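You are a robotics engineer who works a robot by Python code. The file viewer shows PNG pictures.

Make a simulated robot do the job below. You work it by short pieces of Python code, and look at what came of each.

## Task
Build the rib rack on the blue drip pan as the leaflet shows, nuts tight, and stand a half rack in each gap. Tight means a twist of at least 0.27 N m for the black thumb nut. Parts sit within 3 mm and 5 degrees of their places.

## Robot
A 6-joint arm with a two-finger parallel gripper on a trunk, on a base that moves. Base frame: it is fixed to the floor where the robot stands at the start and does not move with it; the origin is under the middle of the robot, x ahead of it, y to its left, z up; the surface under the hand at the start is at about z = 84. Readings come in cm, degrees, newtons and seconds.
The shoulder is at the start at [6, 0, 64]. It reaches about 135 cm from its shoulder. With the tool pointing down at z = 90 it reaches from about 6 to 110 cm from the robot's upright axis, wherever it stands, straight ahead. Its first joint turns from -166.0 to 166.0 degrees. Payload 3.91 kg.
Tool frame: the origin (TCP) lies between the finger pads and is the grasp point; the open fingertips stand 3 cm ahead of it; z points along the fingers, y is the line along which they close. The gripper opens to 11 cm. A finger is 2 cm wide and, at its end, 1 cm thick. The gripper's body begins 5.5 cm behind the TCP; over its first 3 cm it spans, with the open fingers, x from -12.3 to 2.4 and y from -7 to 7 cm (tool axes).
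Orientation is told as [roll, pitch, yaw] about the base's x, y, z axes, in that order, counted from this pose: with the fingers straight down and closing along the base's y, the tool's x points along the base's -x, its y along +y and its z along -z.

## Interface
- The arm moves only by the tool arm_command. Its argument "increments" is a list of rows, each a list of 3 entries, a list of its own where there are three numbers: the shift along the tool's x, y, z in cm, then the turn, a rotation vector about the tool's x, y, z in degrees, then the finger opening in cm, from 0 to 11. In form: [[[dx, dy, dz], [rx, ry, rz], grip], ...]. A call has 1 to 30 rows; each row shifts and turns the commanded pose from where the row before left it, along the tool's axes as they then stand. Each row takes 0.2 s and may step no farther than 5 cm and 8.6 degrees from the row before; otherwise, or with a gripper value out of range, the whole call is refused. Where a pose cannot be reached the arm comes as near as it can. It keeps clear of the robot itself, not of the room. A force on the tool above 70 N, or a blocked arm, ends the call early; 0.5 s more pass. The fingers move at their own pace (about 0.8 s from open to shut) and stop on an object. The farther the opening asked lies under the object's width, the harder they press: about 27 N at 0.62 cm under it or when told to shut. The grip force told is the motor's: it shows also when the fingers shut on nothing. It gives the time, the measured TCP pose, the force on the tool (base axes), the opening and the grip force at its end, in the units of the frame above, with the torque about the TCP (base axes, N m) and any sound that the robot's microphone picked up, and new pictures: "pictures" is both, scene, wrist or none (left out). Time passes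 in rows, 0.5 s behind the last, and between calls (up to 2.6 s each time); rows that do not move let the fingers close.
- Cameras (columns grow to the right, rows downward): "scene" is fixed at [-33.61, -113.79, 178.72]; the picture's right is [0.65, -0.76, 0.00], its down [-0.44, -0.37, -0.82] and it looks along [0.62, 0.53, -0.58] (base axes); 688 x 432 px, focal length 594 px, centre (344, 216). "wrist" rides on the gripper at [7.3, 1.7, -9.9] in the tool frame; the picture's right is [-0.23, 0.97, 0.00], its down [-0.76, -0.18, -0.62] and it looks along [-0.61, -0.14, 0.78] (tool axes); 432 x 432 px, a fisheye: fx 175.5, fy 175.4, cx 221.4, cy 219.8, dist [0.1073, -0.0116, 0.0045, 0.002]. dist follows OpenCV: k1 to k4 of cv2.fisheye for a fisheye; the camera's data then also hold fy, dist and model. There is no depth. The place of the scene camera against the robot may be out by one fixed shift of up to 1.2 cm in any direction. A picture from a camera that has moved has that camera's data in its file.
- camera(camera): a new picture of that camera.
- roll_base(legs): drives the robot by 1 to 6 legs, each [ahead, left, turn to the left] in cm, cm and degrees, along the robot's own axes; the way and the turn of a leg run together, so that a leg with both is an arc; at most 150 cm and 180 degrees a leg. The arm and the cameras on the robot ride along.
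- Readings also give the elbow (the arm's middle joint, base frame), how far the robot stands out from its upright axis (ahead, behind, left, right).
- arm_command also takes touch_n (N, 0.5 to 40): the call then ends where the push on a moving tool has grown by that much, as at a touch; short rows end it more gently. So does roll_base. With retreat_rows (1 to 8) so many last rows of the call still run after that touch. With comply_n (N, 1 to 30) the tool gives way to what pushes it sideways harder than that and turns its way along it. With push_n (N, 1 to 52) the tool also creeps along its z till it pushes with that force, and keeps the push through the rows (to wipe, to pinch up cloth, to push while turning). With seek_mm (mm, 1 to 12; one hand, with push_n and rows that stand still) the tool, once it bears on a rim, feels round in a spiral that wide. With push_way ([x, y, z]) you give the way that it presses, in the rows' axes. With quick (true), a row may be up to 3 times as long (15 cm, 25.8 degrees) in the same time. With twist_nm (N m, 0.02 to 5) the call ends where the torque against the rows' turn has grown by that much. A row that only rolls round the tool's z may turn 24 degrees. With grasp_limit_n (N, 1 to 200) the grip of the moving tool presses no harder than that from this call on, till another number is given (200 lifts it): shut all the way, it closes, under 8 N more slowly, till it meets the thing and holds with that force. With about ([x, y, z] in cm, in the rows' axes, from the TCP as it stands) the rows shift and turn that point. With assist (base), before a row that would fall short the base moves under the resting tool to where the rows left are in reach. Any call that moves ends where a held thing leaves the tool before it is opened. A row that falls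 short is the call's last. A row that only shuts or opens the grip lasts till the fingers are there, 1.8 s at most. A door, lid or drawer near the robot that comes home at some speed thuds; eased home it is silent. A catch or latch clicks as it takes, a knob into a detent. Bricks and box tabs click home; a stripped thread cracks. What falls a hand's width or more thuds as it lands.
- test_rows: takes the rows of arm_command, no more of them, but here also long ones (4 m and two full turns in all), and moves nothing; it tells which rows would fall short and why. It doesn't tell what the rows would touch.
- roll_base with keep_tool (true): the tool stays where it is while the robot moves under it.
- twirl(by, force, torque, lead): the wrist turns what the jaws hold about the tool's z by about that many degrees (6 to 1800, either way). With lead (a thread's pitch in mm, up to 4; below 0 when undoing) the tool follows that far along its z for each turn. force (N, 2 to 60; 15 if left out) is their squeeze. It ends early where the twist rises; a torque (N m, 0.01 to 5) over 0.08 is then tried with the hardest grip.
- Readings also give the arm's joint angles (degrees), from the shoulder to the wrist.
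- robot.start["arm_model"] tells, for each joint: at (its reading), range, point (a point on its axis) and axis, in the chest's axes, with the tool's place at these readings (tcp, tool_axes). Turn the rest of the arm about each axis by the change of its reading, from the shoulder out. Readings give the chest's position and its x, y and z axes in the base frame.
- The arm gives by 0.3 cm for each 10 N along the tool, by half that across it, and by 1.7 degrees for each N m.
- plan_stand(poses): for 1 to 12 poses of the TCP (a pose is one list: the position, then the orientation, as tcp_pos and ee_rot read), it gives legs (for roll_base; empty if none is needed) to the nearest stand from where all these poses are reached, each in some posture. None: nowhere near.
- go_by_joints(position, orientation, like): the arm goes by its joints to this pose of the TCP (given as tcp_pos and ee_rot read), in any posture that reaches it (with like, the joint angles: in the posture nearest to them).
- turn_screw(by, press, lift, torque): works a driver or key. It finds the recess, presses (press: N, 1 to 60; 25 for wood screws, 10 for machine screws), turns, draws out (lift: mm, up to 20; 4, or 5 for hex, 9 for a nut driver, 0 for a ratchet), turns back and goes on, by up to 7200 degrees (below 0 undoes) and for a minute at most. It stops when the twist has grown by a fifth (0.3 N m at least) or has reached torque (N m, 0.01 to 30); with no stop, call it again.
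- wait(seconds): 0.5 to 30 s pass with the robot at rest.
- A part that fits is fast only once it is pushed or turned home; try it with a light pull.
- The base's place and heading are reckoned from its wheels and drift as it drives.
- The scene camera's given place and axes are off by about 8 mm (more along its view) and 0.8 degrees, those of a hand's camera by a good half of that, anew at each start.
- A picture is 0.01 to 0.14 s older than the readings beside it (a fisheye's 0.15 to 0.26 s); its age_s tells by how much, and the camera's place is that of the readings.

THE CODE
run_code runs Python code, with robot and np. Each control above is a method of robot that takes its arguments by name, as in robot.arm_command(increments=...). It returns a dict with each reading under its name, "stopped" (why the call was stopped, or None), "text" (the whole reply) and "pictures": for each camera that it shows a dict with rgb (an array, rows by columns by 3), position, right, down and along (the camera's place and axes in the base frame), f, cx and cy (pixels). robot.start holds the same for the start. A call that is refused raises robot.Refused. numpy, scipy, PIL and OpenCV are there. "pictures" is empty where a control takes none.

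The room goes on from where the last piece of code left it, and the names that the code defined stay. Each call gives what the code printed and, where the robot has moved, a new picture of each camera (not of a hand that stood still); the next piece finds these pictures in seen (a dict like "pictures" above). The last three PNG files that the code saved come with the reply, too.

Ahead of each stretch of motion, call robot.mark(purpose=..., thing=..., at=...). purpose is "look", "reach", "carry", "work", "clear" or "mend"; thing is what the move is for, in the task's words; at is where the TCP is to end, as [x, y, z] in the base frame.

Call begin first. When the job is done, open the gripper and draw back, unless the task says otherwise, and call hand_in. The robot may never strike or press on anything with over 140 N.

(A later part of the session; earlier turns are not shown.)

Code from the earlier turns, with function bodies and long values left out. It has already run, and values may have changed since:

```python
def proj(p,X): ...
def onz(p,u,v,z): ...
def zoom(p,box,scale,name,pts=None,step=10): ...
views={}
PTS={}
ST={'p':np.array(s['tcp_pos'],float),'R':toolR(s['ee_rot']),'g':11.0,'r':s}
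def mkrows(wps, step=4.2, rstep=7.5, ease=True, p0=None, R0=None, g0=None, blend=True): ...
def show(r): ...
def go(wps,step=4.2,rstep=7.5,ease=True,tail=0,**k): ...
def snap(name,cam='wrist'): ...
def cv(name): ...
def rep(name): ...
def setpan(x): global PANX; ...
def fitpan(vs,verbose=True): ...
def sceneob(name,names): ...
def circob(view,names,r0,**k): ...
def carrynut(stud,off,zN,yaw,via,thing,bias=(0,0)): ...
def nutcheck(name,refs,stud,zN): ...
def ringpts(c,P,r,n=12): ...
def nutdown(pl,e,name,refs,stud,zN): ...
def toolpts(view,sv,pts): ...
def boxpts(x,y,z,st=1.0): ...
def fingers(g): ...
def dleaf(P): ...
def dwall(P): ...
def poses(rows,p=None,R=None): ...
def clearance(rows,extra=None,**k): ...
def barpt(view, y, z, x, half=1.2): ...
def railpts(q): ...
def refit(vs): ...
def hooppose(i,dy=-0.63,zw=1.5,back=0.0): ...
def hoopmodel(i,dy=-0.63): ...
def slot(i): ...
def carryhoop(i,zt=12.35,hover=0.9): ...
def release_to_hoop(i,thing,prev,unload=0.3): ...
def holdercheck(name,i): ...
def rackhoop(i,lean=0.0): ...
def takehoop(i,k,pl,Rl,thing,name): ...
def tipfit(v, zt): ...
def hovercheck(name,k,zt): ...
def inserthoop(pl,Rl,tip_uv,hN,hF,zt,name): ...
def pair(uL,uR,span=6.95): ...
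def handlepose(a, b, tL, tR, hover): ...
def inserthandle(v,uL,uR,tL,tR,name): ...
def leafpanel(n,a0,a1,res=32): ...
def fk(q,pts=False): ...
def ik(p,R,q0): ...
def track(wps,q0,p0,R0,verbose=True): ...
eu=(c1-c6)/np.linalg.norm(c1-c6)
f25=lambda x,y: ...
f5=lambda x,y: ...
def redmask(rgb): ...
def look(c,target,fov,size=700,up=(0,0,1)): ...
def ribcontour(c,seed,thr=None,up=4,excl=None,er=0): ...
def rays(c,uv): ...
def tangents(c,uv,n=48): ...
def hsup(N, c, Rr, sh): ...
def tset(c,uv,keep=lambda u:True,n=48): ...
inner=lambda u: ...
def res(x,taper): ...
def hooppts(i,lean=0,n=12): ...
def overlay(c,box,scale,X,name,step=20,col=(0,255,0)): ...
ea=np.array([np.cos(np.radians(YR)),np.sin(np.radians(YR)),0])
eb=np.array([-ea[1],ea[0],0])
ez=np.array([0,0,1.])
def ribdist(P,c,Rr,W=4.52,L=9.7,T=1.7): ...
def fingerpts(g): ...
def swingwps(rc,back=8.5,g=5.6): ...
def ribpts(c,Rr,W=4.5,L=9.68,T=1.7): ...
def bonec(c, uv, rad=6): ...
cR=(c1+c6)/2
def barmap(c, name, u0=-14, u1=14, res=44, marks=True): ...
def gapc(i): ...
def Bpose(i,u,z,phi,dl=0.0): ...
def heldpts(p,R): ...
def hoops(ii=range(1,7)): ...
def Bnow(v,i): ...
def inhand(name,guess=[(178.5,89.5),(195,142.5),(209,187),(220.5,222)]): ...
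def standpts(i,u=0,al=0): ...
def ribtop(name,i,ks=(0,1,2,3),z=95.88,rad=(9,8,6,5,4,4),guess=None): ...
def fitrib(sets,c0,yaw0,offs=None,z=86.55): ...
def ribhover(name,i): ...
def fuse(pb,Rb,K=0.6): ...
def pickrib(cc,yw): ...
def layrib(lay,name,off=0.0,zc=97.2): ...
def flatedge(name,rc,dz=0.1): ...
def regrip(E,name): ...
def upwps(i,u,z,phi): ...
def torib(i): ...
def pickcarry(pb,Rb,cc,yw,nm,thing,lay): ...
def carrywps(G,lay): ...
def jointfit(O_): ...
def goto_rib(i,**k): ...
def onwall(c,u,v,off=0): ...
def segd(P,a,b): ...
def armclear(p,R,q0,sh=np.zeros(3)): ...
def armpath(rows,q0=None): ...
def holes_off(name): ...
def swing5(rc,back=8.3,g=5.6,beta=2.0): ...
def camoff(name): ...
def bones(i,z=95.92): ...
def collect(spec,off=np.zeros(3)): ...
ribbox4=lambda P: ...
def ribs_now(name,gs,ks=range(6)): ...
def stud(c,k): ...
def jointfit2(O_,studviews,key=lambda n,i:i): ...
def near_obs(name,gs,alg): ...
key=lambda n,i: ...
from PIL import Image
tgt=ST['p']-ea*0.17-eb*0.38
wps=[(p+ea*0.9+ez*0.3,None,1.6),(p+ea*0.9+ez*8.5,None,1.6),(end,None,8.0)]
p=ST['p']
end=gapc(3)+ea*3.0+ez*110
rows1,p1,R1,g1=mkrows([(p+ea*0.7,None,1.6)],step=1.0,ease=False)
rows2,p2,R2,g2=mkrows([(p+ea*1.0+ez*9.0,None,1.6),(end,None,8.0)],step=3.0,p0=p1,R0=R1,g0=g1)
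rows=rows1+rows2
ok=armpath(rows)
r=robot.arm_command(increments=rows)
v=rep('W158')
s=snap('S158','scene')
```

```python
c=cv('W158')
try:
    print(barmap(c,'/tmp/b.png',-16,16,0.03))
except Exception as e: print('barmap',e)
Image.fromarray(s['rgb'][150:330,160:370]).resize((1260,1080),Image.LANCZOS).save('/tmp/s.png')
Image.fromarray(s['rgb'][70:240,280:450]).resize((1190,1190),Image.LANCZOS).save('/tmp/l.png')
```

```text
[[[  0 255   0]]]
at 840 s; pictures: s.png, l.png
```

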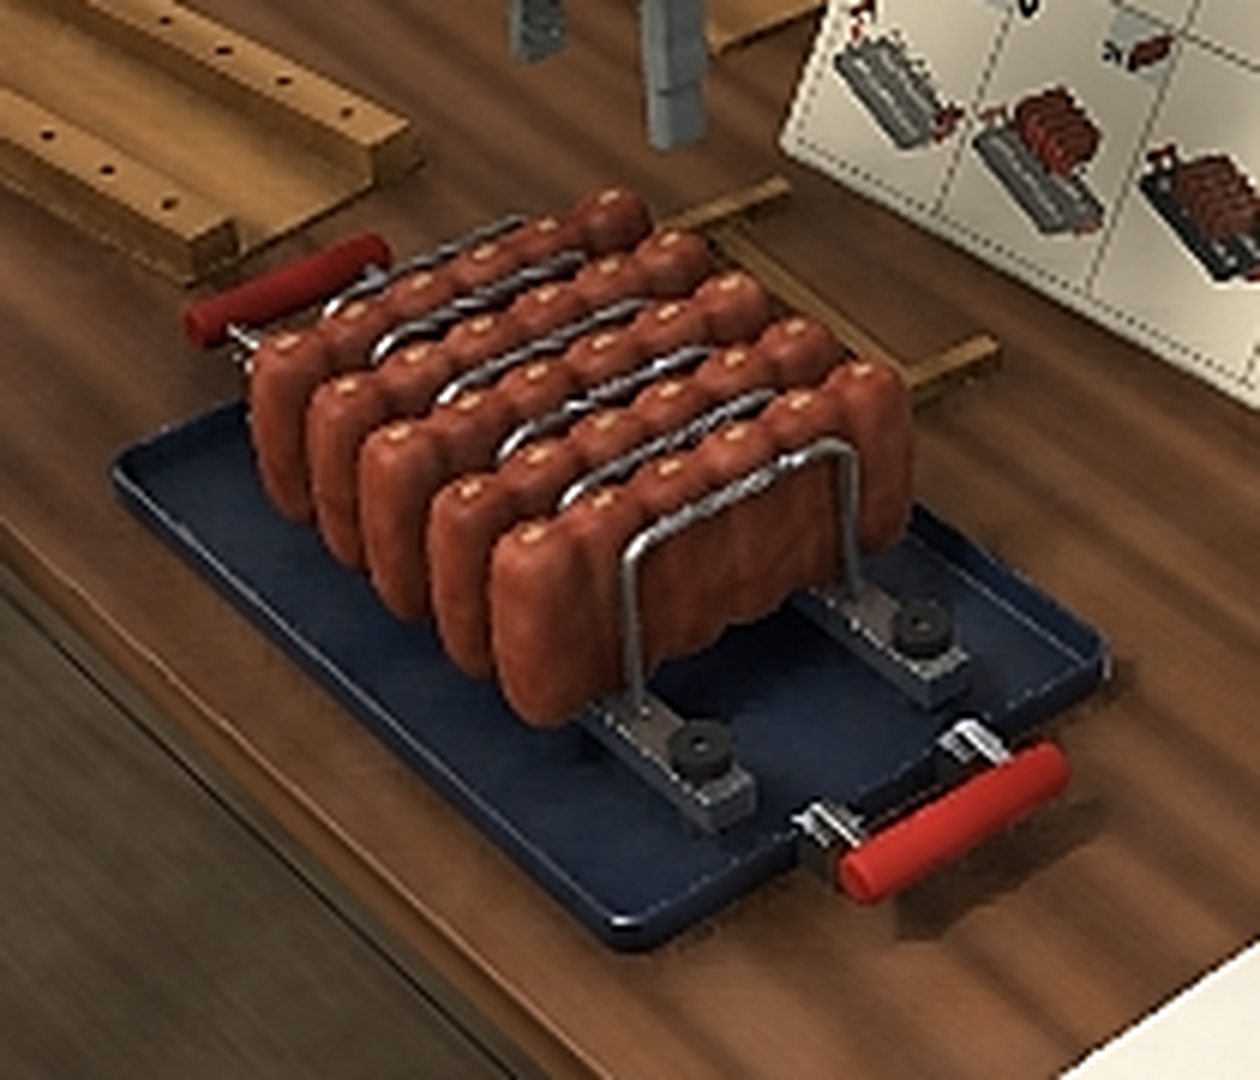

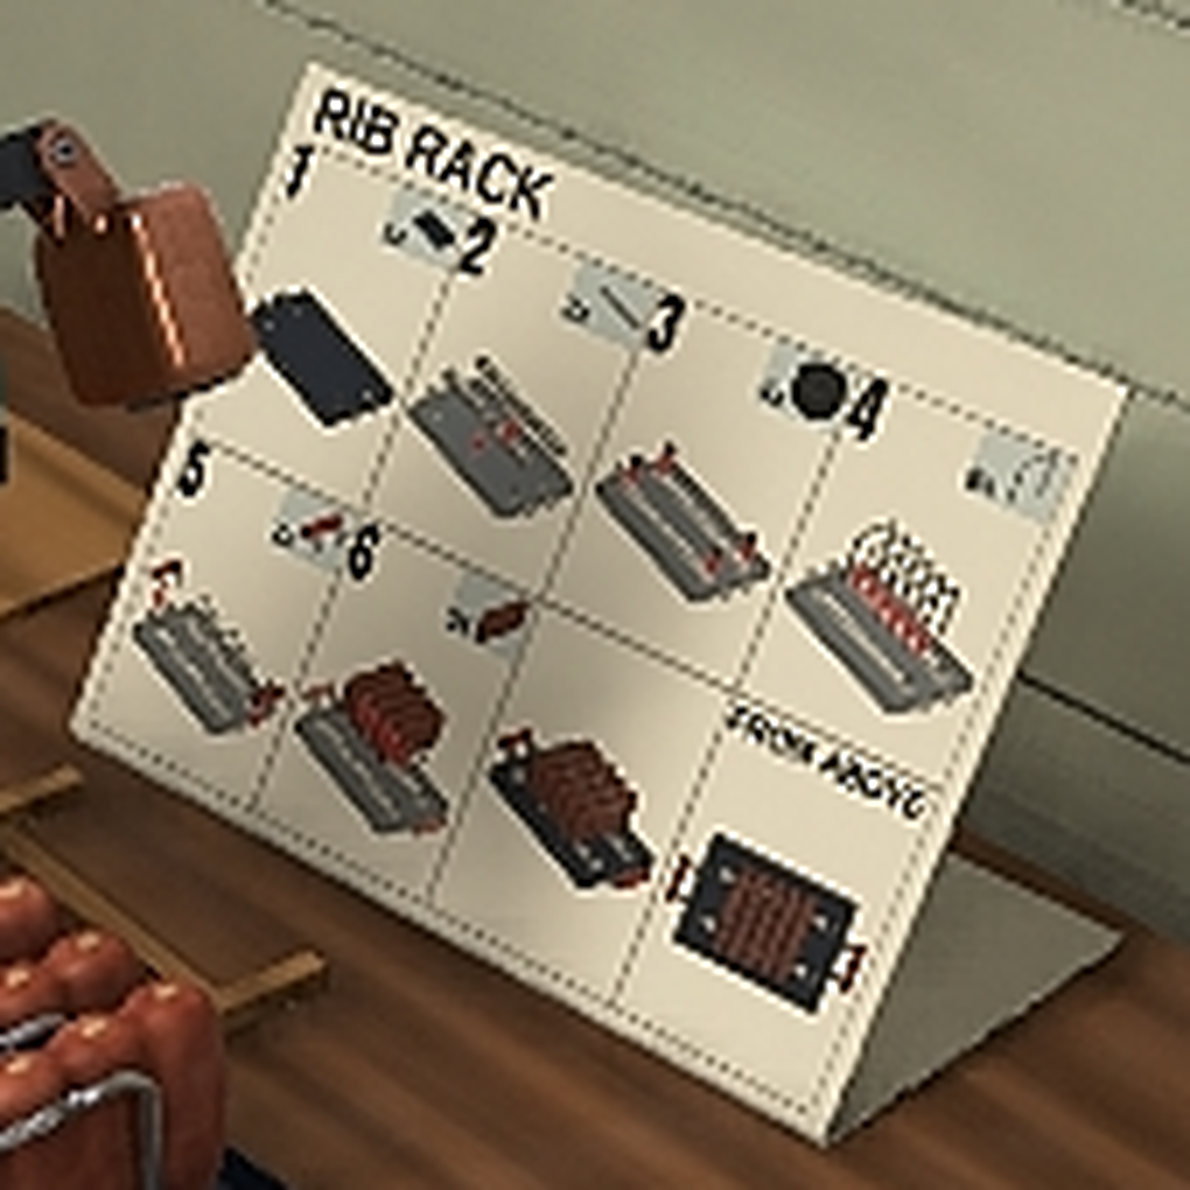

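```python
im=barmap(c,'/tmp/b.png',-14,14,44); camoff('W158')
g=im.astype(float); sat=(g.max(-1)-g.min(-1))/(g.max(-1)+1); w=np.clip(g.min(-1)-70,0,None)*(sat<0.3)
for i in range(1,7):
    uu=((slot(i)[0]-cR)@eu); col=(14-uu)*44; a=int(col-45); b=int(col+45)
    prof=w[180:440,a:b].mean(0); cc=(prof*np.arange(a,b)).sum()/prof.sum()
    print('hoop',i,'top off (left +) %.2f cm'%((col-cc)/44))
```

```text
studs appear off by (along,u) [[-0.13, 0.04], [-0.13, 0.02]]
hoop 1 top off (left +) -0.07 cm
hoop 2 top off (left +) 0.33 cm
hoop 3 top off (left +) -0.03 cm
hoop 4 top off (left +) -0.24 cm
hoop 5 top off (left +) -0.31 cm
hoop 6 top off (left +) -0.35 cm
at 840 s; pictures: b.png
```

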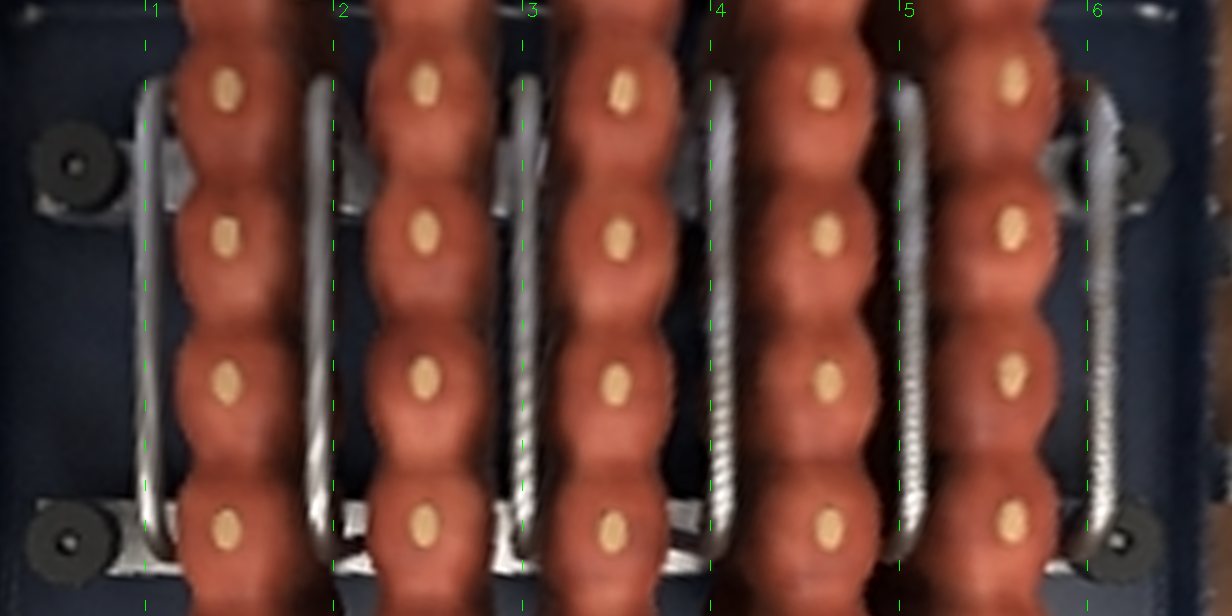

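```python
o=ribs_now('W158',(1,2,3,4,5),ks=range(5))
print([k for k in views if k.startswith('W1') and int(''.join(ch for ch in k[1:] if ch.isdigit()) or 0)>140])
for k in [k for k in views if k.startswith('W1') and k[1:].isdigit() and int(k[1:])>140]:
    cc=cv(k); print(k,np.round([(cc['position']-gapc(3))@ea,(cc['position']-gapc(3))@eb,cc['position'][2]],1))
```

```text
gap 1 along -0.14 u 0.12 yaw 0.00 each along [-0.21 -0.17 -0.14 -0.14 -0.09]
gap 2 along -0.04 u 0.02 yaw -0.08 each along [-0.11 -0.08 -0.04 -0.04  0.01]
gap 3 along -0.19 u 0.04 yaw -1.42 each along [-0.25 -0.23 -0.19 -0.19 -0.17]
gap 4 along -0.13 u -0.32 yaw 0.51 each along [-0.19 -0.17 -0.13 -0.09 -0.08]
gap 5 along 0.03 u -0.12 yaw -0.16 each along [-0.03 -0.02  0.03  0.06  0.07]
['W141', 'W142', 'W143', 'W144', 'W145', 'W146', 'W147', 'W148', 'W149', 'W150', 'W151', 'W152', 'W153', 'W154', 'W155', 'W156', 'W157', 'W158']
W141 [ -6.8  11.3 113.2]
W142 [ -6.8  12.3 109. ]
W143 [ -6.7  12.4 109. ]
W144 [-7.3 27.  94.4]
W145 [-6.5 24.8 95.3]
W146 [ -6.7  11.  116.9]
W147 [ -6.6  10.6 109. ]
W148 [ -6.4  10.6 108.5]
W149 [ -6.4  11.1 108.5]
W150 [ -6.5  10.8 108.5]
W151 [ -6.4  12.1 108.5]
W152 [ -6.2  11.7 108.5]
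W153 [  6.   -1.9 102.8]
W154 [  4.3  -2.2 103. ]
W155 [  4.2   2.2 103. ]
W156 [  4.2   2.2 103. ]
W157 [  4.1   1.7 103. ]
W158 [ -4.    2.6 119.8]
at 840 s; pictures: a.png
```

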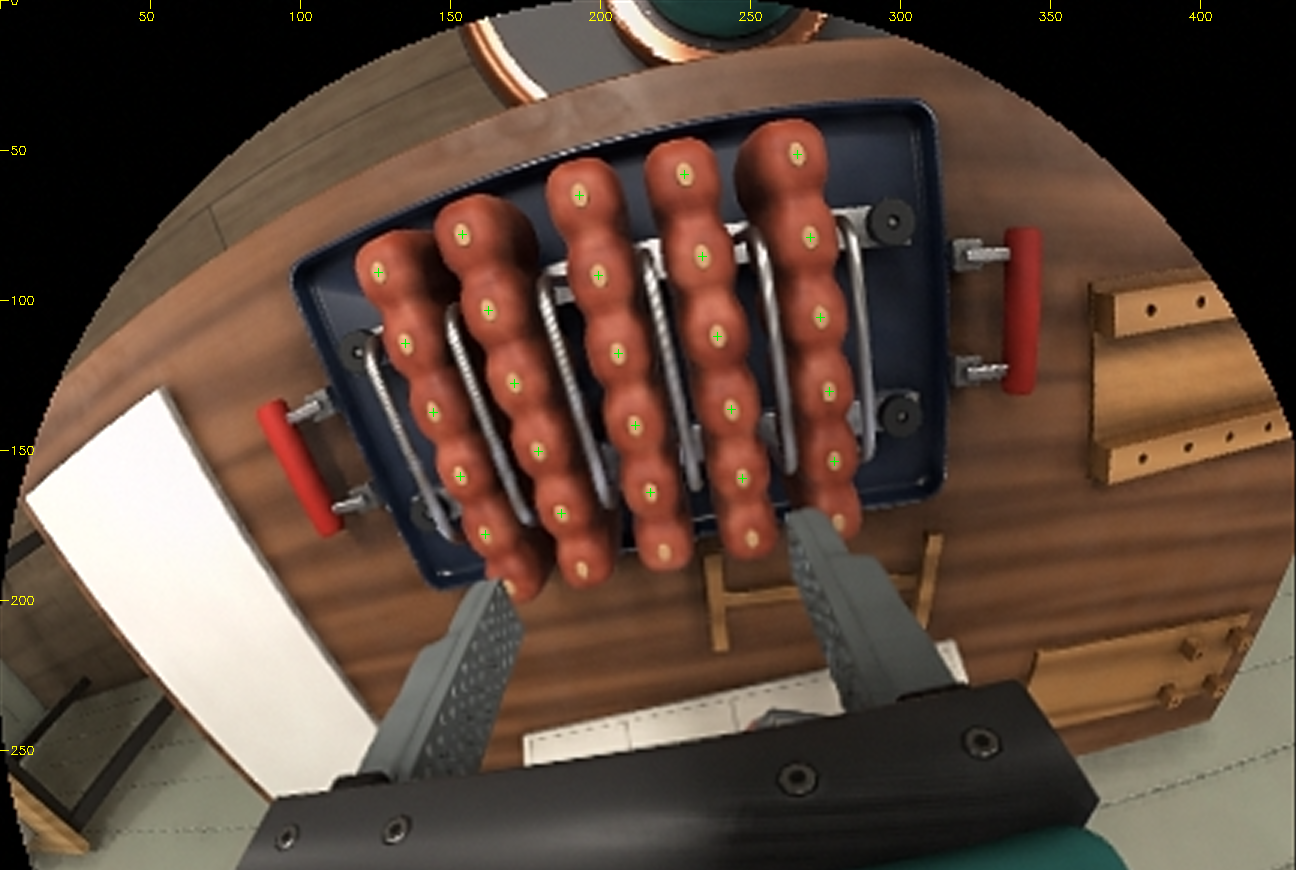

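```python
print([k for k in PTS])
for k in ('tLn','tLf','tRn','tRf'):
    if k in PTS:
        P=PTS[k]; print(k,np.round([(P-gapc(3))@ea,(P-gapc(3))@eb,P[2]],2),proj(c,P))
        try:
            u=stud(c,k); d=onz(c,*u,P[2])-P; print('   seen',u,np.round([d@ea,d@eb],2))
        except Exception as e: print(e)
zoom(c,(100,50,330,200),6,'/tmp/a.png',pts=[proj(c,PTS[k]) for k in ('tLn','tLf','tRn','tRf') if k in PTS],step=20)
```

```text
['A0', 'A1', 'A2', 'A3', 'A4', 'A5', 'A6', 'A7', 'B0', 'B1', 'B2', 'B3', 'B4', 'B5', 'B6', 'B7', 'bLf', 'bLn', 'bRf', 'bRn', 'hf0', 'hf1', 'hf2', 'hf3', 'hf4', 'hf5', 'hn0', 'hn1', 'hn2', 'hn3', 'hn4', 'hn5', 'kLf', 'kLn', 'kRf', 'kRn', 'tLf', 'tLn', 'tRf', 'tRn', 'n0', 'n1', 'n2', 'n3', 'tr0', 'tr1', 'F1', 'F2', 'F3', 'F4', 'F5', 'F6', 'N1', 'N2', 'N3', 'N4', 'N5', 'N6', 'n1b']
tLn [-5.32 15.2  88.22] [297.183  74.616]
   seen [297.321  73.775] [-0.13  0.04]
tLf [ 5.68 15.06 88.22] [300.391 139.272]
   seen [300.496 138.552] [-0.13  0.02]
tRn [ -5.73 -15.08  88.22] [121.203 117.544]
   seen [122.475 118.836] [0.3  0.13]
tRf [  5.27 -15.23  88.22] [144.507 171.459]
   seen [145.393 171.597] [0.08 0.17]
at 840 s; pictures: a.png
```

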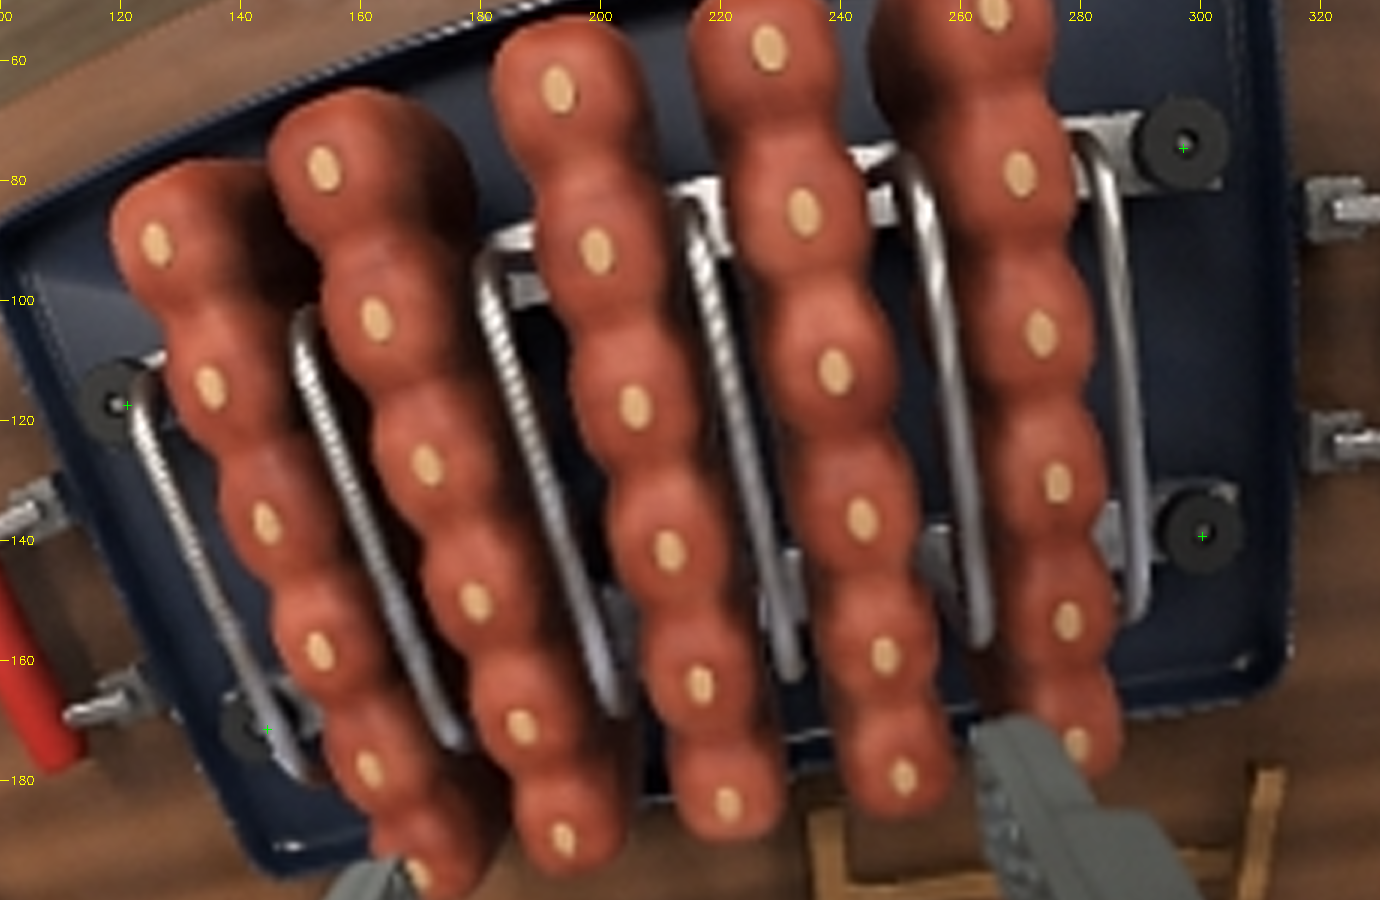

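```python
g=c['rgb'].astype(float).mean(-1); ys,xs=np.mgrid[115:121,117:122]; w=np.clip(g[ys,xs]-60,0,None)*(np.hypot(xs-119.3,ys-117.3)<1.8)
u=np.array([(xs*w).sum(),(ys*w).sum()])/w.sum(); d=onz(c,*u,PTS['tRn'][2])-PTS['tRn']; print(u,'right stud off',np.round([d@ea,d@eb],2))
for i in range(1,6):
    ui=(gapc(i)-gapc(3))@eb; du=np.interp(ui,[-15.1,15.1],[d@eb,0.03]); da=np.interp(ui,[-15.1,15.1],[d@ea,-0.13])
    print('gap',i,'along %.2f sideways %.2f yaw %.1f'%(o[i][0]-da,o[i][1]-du,np.degrees(o[i][2])))
```

```text
[119.546 117.38 ] right stud off [-0.15 -0.3 ]
gap 1 along -0.00 sideways 0.16 yaw 0.0
gap 2 along 0.10 sideways 0.10 yaw -0.1
gap 3 along -0.06 sideways 0.17 yaw -1.4
gap 4 along 0.01 sideways -0.14 yaw 0.5
gap 5 along 0.17 sideways 0.10 yaw -0.2
at 840 s; pictures: none, as the robot has not moved
```

Request:
hand_in()

```text
Handed in.
```

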